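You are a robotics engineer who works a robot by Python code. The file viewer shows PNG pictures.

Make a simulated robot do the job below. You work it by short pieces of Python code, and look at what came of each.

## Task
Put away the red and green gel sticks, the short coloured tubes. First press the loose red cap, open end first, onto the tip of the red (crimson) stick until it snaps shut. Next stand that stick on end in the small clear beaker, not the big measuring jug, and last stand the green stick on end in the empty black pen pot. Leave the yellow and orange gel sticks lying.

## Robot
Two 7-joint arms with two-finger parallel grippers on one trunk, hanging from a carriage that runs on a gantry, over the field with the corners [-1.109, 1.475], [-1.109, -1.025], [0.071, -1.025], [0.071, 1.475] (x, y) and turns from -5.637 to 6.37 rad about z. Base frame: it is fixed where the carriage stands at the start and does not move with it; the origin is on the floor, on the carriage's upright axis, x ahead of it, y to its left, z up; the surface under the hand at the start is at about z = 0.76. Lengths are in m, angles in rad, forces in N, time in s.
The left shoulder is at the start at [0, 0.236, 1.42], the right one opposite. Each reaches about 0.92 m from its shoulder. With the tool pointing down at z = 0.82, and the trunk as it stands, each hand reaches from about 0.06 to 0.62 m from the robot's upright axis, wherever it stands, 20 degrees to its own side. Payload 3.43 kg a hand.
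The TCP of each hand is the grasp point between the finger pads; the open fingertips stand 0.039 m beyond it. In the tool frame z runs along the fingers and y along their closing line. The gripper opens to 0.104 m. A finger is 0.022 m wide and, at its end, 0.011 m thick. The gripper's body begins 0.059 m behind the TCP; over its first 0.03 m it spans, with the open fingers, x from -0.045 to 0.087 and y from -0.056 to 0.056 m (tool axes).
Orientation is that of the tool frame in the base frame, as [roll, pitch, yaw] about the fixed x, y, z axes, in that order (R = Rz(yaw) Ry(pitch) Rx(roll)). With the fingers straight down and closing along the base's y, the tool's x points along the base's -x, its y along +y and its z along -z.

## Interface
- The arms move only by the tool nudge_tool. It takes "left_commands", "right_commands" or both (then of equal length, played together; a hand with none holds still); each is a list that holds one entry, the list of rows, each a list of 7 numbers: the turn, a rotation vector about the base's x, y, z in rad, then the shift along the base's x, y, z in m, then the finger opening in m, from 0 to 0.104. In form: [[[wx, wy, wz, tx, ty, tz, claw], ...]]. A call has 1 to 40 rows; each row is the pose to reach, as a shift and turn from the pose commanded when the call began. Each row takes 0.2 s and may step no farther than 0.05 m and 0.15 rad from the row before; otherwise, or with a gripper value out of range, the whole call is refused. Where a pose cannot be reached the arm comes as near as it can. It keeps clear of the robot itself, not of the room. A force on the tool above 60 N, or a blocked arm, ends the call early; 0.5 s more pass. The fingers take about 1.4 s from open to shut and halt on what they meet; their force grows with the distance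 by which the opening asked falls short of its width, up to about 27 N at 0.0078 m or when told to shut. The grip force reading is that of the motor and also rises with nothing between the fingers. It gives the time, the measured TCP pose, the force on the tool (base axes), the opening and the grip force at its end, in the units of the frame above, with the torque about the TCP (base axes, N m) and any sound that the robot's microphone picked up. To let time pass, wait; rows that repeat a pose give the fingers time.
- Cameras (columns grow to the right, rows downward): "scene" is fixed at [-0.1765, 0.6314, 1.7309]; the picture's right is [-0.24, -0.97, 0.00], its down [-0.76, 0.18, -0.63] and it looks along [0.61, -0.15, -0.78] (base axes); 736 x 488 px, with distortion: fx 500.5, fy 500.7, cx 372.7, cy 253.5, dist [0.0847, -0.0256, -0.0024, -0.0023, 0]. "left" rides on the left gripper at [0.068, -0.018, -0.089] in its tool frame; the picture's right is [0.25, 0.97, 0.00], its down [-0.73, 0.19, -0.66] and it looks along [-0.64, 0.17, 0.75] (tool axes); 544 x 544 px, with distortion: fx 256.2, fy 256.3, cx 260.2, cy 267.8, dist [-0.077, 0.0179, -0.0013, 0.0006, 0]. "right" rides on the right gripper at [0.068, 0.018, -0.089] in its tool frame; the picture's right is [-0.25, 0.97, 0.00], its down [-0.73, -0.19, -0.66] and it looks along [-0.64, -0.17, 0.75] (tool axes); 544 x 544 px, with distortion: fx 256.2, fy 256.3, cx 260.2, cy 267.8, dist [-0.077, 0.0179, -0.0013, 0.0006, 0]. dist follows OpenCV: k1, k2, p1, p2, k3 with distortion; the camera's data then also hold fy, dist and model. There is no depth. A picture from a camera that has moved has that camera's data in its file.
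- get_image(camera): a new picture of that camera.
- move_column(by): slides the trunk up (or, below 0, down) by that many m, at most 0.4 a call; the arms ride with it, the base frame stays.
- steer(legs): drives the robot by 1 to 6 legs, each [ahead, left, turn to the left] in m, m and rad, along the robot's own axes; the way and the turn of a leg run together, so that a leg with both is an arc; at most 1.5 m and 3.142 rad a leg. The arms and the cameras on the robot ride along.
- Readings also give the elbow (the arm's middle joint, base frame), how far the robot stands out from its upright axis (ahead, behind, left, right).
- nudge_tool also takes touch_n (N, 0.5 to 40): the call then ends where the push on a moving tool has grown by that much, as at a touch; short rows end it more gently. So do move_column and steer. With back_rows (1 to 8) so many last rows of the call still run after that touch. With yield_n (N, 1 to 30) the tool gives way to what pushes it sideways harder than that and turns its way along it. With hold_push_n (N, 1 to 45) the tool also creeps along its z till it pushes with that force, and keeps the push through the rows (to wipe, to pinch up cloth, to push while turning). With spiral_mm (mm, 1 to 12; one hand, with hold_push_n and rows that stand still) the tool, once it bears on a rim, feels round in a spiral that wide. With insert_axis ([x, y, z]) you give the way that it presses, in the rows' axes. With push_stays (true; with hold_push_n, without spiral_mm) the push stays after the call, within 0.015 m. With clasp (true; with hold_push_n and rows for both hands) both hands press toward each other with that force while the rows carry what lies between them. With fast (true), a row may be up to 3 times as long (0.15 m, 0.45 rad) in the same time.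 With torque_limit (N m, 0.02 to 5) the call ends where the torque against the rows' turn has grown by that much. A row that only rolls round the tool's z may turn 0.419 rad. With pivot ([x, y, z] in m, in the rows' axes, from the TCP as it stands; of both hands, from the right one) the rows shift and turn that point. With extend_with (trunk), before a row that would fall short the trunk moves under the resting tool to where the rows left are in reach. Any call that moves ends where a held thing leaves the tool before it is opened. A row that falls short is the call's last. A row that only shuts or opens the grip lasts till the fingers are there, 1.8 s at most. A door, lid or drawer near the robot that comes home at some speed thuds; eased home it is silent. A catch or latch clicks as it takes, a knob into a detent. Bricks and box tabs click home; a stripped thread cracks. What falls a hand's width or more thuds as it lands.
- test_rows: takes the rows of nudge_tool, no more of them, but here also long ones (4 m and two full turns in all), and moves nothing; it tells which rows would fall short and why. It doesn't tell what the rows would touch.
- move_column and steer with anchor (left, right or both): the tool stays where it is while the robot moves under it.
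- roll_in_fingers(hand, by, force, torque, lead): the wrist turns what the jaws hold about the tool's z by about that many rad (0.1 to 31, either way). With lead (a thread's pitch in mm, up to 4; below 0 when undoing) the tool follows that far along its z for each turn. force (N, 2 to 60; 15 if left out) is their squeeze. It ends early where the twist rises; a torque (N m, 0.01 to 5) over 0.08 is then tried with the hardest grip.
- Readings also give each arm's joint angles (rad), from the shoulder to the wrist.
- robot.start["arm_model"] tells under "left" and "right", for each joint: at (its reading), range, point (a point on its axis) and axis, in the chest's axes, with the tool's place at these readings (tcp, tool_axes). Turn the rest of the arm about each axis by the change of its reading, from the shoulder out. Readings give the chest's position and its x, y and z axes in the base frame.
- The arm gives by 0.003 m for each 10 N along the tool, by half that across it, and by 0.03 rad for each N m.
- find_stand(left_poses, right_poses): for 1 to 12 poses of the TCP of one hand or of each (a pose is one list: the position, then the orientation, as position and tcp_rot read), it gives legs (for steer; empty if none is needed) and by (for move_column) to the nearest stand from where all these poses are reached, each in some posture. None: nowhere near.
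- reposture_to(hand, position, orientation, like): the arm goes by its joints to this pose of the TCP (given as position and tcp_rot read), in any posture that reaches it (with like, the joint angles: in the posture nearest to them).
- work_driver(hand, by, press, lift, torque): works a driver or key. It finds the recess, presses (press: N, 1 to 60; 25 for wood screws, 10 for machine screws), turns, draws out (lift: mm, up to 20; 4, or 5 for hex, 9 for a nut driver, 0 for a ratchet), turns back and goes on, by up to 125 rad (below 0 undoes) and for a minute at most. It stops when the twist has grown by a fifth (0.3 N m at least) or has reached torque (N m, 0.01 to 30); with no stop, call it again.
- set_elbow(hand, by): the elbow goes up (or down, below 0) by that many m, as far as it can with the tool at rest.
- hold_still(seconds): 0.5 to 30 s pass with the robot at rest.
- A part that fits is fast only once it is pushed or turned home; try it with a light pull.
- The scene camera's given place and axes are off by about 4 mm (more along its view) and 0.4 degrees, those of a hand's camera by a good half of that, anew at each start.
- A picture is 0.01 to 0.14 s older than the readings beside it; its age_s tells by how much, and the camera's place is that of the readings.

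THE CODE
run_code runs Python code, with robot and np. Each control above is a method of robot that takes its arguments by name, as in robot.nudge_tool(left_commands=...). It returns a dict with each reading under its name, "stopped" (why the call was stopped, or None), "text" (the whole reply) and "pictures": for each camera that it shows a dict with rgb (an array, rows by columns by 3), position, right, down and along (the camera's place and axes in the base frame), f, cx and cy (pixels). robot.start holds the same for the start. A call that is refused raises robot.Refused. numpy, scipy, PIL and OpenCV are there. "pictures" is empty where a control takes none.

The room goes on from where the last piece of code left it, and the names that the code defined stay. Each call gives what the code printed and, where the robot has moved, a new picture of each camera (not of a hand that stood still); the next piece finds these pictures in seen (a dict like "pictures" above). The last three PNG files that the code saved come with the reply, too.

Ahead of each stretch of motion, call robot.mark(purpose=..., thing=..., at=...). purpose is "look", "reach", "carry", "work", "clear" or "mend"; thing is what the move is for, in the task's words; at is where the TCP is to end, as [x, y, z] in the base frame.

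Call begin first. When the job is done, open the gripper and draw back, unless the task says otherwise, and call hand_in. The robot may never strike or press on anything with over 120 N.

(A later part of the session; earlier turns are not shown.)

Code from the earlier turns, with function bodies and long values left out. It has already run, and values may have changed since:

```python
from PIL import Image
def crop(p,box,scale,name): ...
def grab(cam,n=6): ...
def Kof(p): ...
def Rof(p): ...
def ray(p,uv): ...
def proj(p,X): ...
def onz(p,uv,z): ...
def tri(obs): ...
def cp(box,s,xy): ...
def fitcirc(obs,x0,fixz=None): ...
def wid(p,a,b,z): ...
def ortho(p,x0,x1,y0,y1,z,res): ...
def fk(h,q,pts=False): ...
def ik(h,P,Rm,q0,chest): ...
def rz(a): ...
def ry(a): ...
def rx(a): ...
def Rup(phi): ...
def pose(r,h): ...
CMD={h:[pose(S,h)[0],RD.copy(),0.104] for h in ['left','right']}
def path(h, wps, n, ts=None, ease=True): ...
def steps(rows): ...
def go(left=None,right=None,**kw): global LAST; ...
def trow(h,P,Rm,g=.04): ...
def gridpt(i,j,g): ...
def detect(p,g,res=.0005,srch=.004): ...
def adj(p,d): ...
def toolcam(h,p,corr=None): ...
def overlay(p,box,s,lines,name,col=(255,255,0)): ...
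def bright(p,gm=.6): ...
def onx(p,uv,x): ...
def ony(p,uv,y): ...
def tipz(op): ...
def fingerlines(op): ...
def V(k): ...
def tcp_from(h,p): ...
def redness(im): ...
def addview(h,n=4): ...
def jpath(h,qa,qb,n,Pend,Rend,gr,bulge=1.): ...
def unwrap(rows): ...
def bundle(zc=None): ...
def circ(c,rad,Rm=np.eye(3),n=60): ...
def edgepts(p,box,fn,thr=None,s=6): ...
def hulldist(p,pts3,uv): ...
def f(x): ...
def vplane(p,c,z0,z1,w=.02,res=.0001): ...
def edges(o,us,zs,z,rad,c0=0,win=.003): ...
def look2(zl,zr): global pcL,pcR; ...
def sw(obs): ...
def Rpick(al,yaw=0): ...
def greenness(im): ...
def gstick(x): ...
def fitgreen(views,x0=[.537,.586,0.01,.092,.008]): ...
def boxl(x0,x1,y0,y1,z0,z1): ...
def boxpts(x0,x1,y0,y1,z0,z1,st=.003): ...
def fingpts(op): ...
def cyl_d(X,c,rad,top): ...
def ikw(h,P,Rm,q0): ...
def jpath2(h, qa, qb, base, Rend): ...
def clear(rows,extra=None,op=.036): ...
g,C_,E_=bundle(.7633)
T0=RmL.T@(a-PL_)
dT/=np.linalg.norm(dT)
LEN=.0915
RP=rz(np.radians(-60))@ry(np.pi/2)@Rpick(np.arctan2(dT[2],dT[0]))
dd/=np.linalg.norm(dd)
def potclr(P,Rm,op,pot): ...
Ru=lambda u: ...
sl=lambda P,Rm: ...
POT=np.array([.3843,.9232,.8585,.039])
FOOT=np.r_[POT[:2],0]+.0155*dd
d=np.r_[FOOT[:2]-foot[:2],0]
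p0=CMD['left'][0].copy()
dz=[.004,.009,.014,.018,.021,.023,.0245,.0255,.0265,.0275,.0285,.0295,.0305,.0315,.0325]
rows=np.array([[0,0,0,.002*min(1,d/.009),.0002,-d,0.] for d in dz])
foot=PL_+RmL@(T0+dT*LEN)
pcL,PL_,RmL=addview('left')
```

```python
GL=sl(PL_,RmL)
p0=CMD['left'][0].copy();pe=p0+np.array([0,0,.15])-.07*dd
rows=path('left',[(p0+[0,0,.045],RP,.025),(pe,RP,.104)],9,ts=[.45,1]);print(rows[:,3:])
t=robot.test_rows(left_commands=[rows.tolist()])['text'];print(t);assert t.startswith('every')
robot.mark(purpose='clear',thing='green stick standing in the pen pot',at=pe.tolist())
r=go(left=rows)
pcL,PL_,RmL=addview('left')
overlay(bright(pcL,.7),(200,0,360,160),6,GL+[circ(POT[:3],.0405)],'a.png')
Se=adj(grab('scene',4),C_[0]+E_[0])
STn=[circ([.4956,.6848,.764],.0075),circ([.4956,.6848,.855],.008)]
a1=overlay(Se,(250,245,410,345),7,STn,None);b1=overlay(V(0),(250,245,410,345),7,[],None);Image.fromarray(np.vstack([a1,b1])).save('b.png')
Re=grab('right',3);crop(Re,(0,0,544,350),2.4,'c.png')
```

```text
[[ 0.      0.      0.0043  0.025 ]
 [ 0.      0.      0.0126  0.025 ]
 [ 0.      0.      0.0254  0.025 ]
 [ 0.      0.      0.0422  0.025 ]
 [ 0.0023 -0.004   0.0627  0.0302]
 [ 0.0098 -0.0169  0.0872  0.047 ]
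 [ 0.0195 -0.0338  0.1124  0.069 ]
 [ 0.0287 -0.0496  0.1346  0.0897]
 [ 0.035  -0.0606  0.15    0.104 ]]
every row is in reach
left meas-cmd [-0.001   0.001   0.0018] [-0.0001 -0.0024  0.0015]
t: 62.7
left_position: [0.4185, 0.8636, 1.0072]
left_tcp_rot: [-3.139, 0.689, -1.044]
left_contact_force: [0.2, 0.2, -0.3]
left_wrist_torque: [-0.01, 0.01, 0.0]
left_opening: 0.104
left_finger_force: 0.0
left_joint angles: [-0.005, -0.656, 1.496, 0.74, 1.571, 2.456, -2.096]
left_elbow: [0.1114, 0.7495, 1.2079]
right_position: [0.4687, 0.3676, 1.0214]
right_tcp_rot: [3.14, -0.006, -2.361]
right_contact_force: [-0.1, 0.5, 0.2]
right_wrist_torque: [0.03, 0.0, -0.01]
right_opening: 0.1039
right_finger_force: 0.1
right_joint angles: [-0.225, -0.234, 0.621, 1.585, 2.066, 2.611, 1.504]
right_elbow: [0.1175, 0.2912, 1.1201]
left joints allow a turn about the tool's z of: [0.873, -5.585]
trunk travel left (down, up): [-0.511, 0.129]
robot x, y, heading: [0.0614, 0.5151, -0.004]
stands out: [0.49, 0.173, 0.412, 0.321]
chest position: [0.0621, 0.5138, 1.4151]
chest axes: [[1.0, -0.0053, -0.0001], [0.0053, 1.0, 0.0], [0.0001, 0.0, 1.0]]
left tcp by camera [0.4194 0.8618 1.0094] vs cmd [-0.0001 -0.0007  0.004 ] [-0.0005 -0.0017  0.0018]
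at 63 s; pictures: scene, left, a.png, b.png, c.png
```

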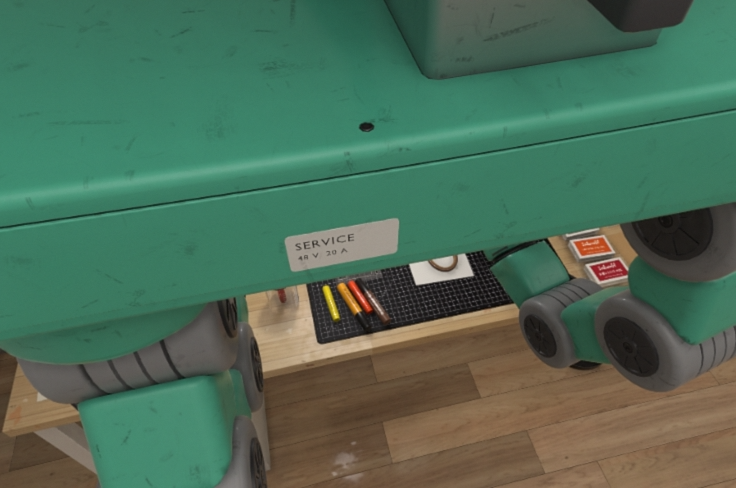

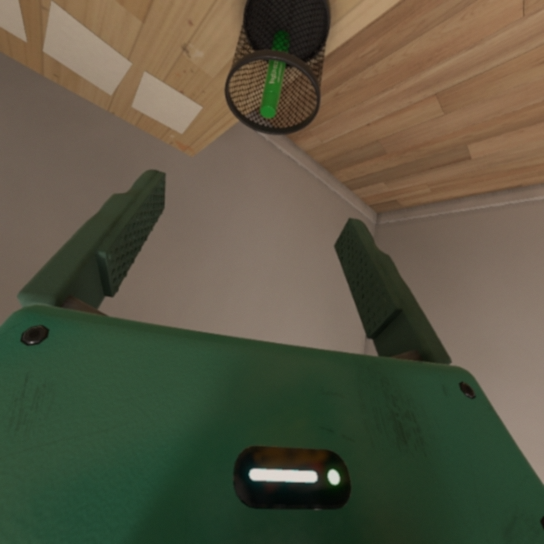

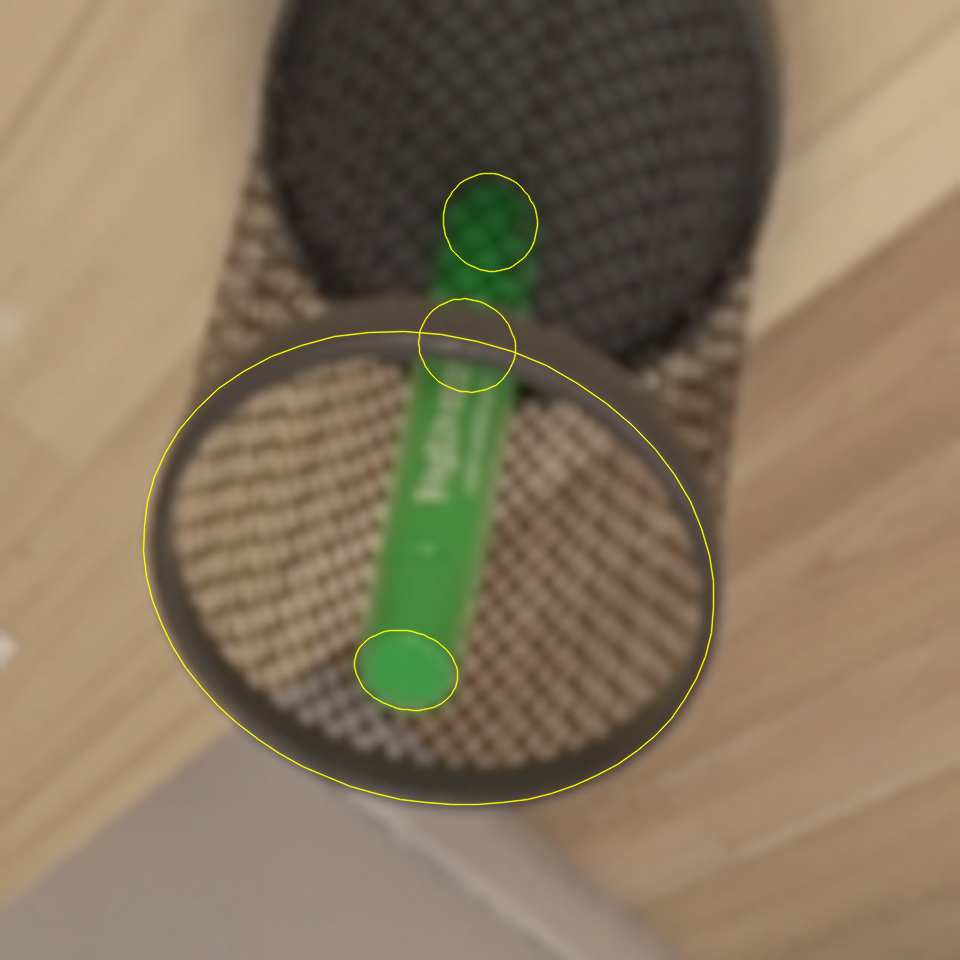

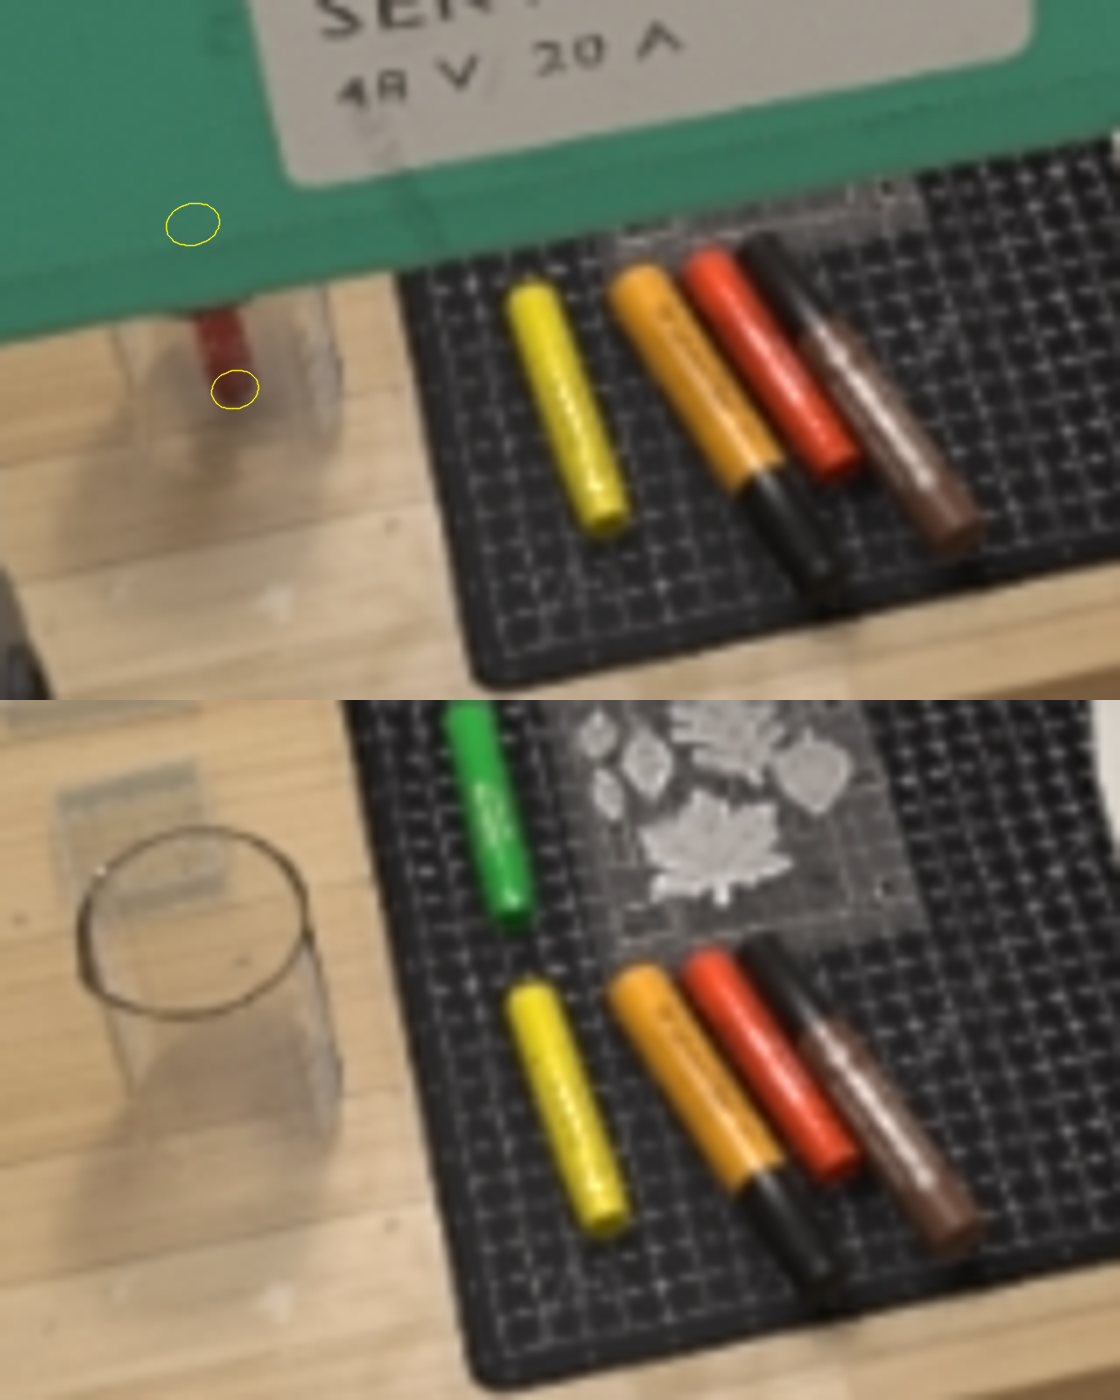

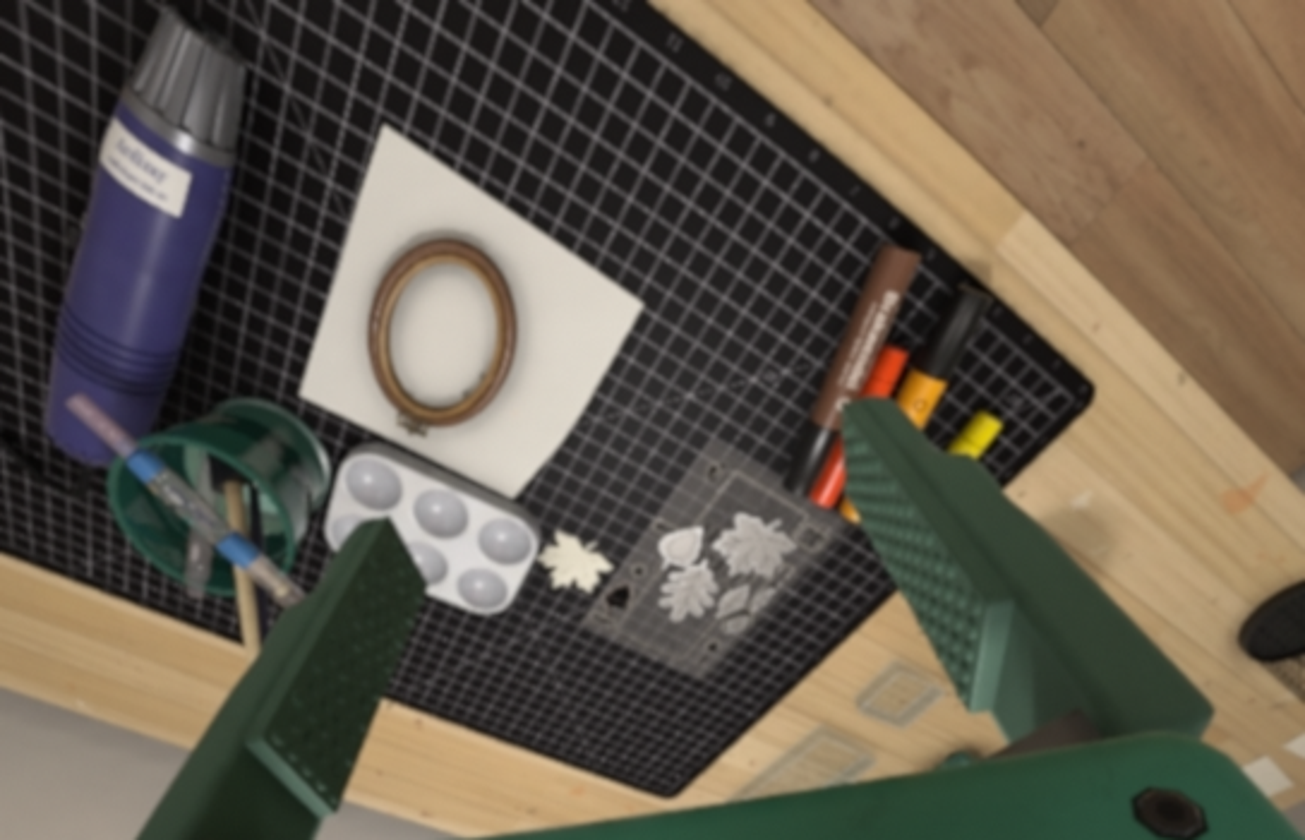

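Request:
hand_in()

```text
Handed in.
```

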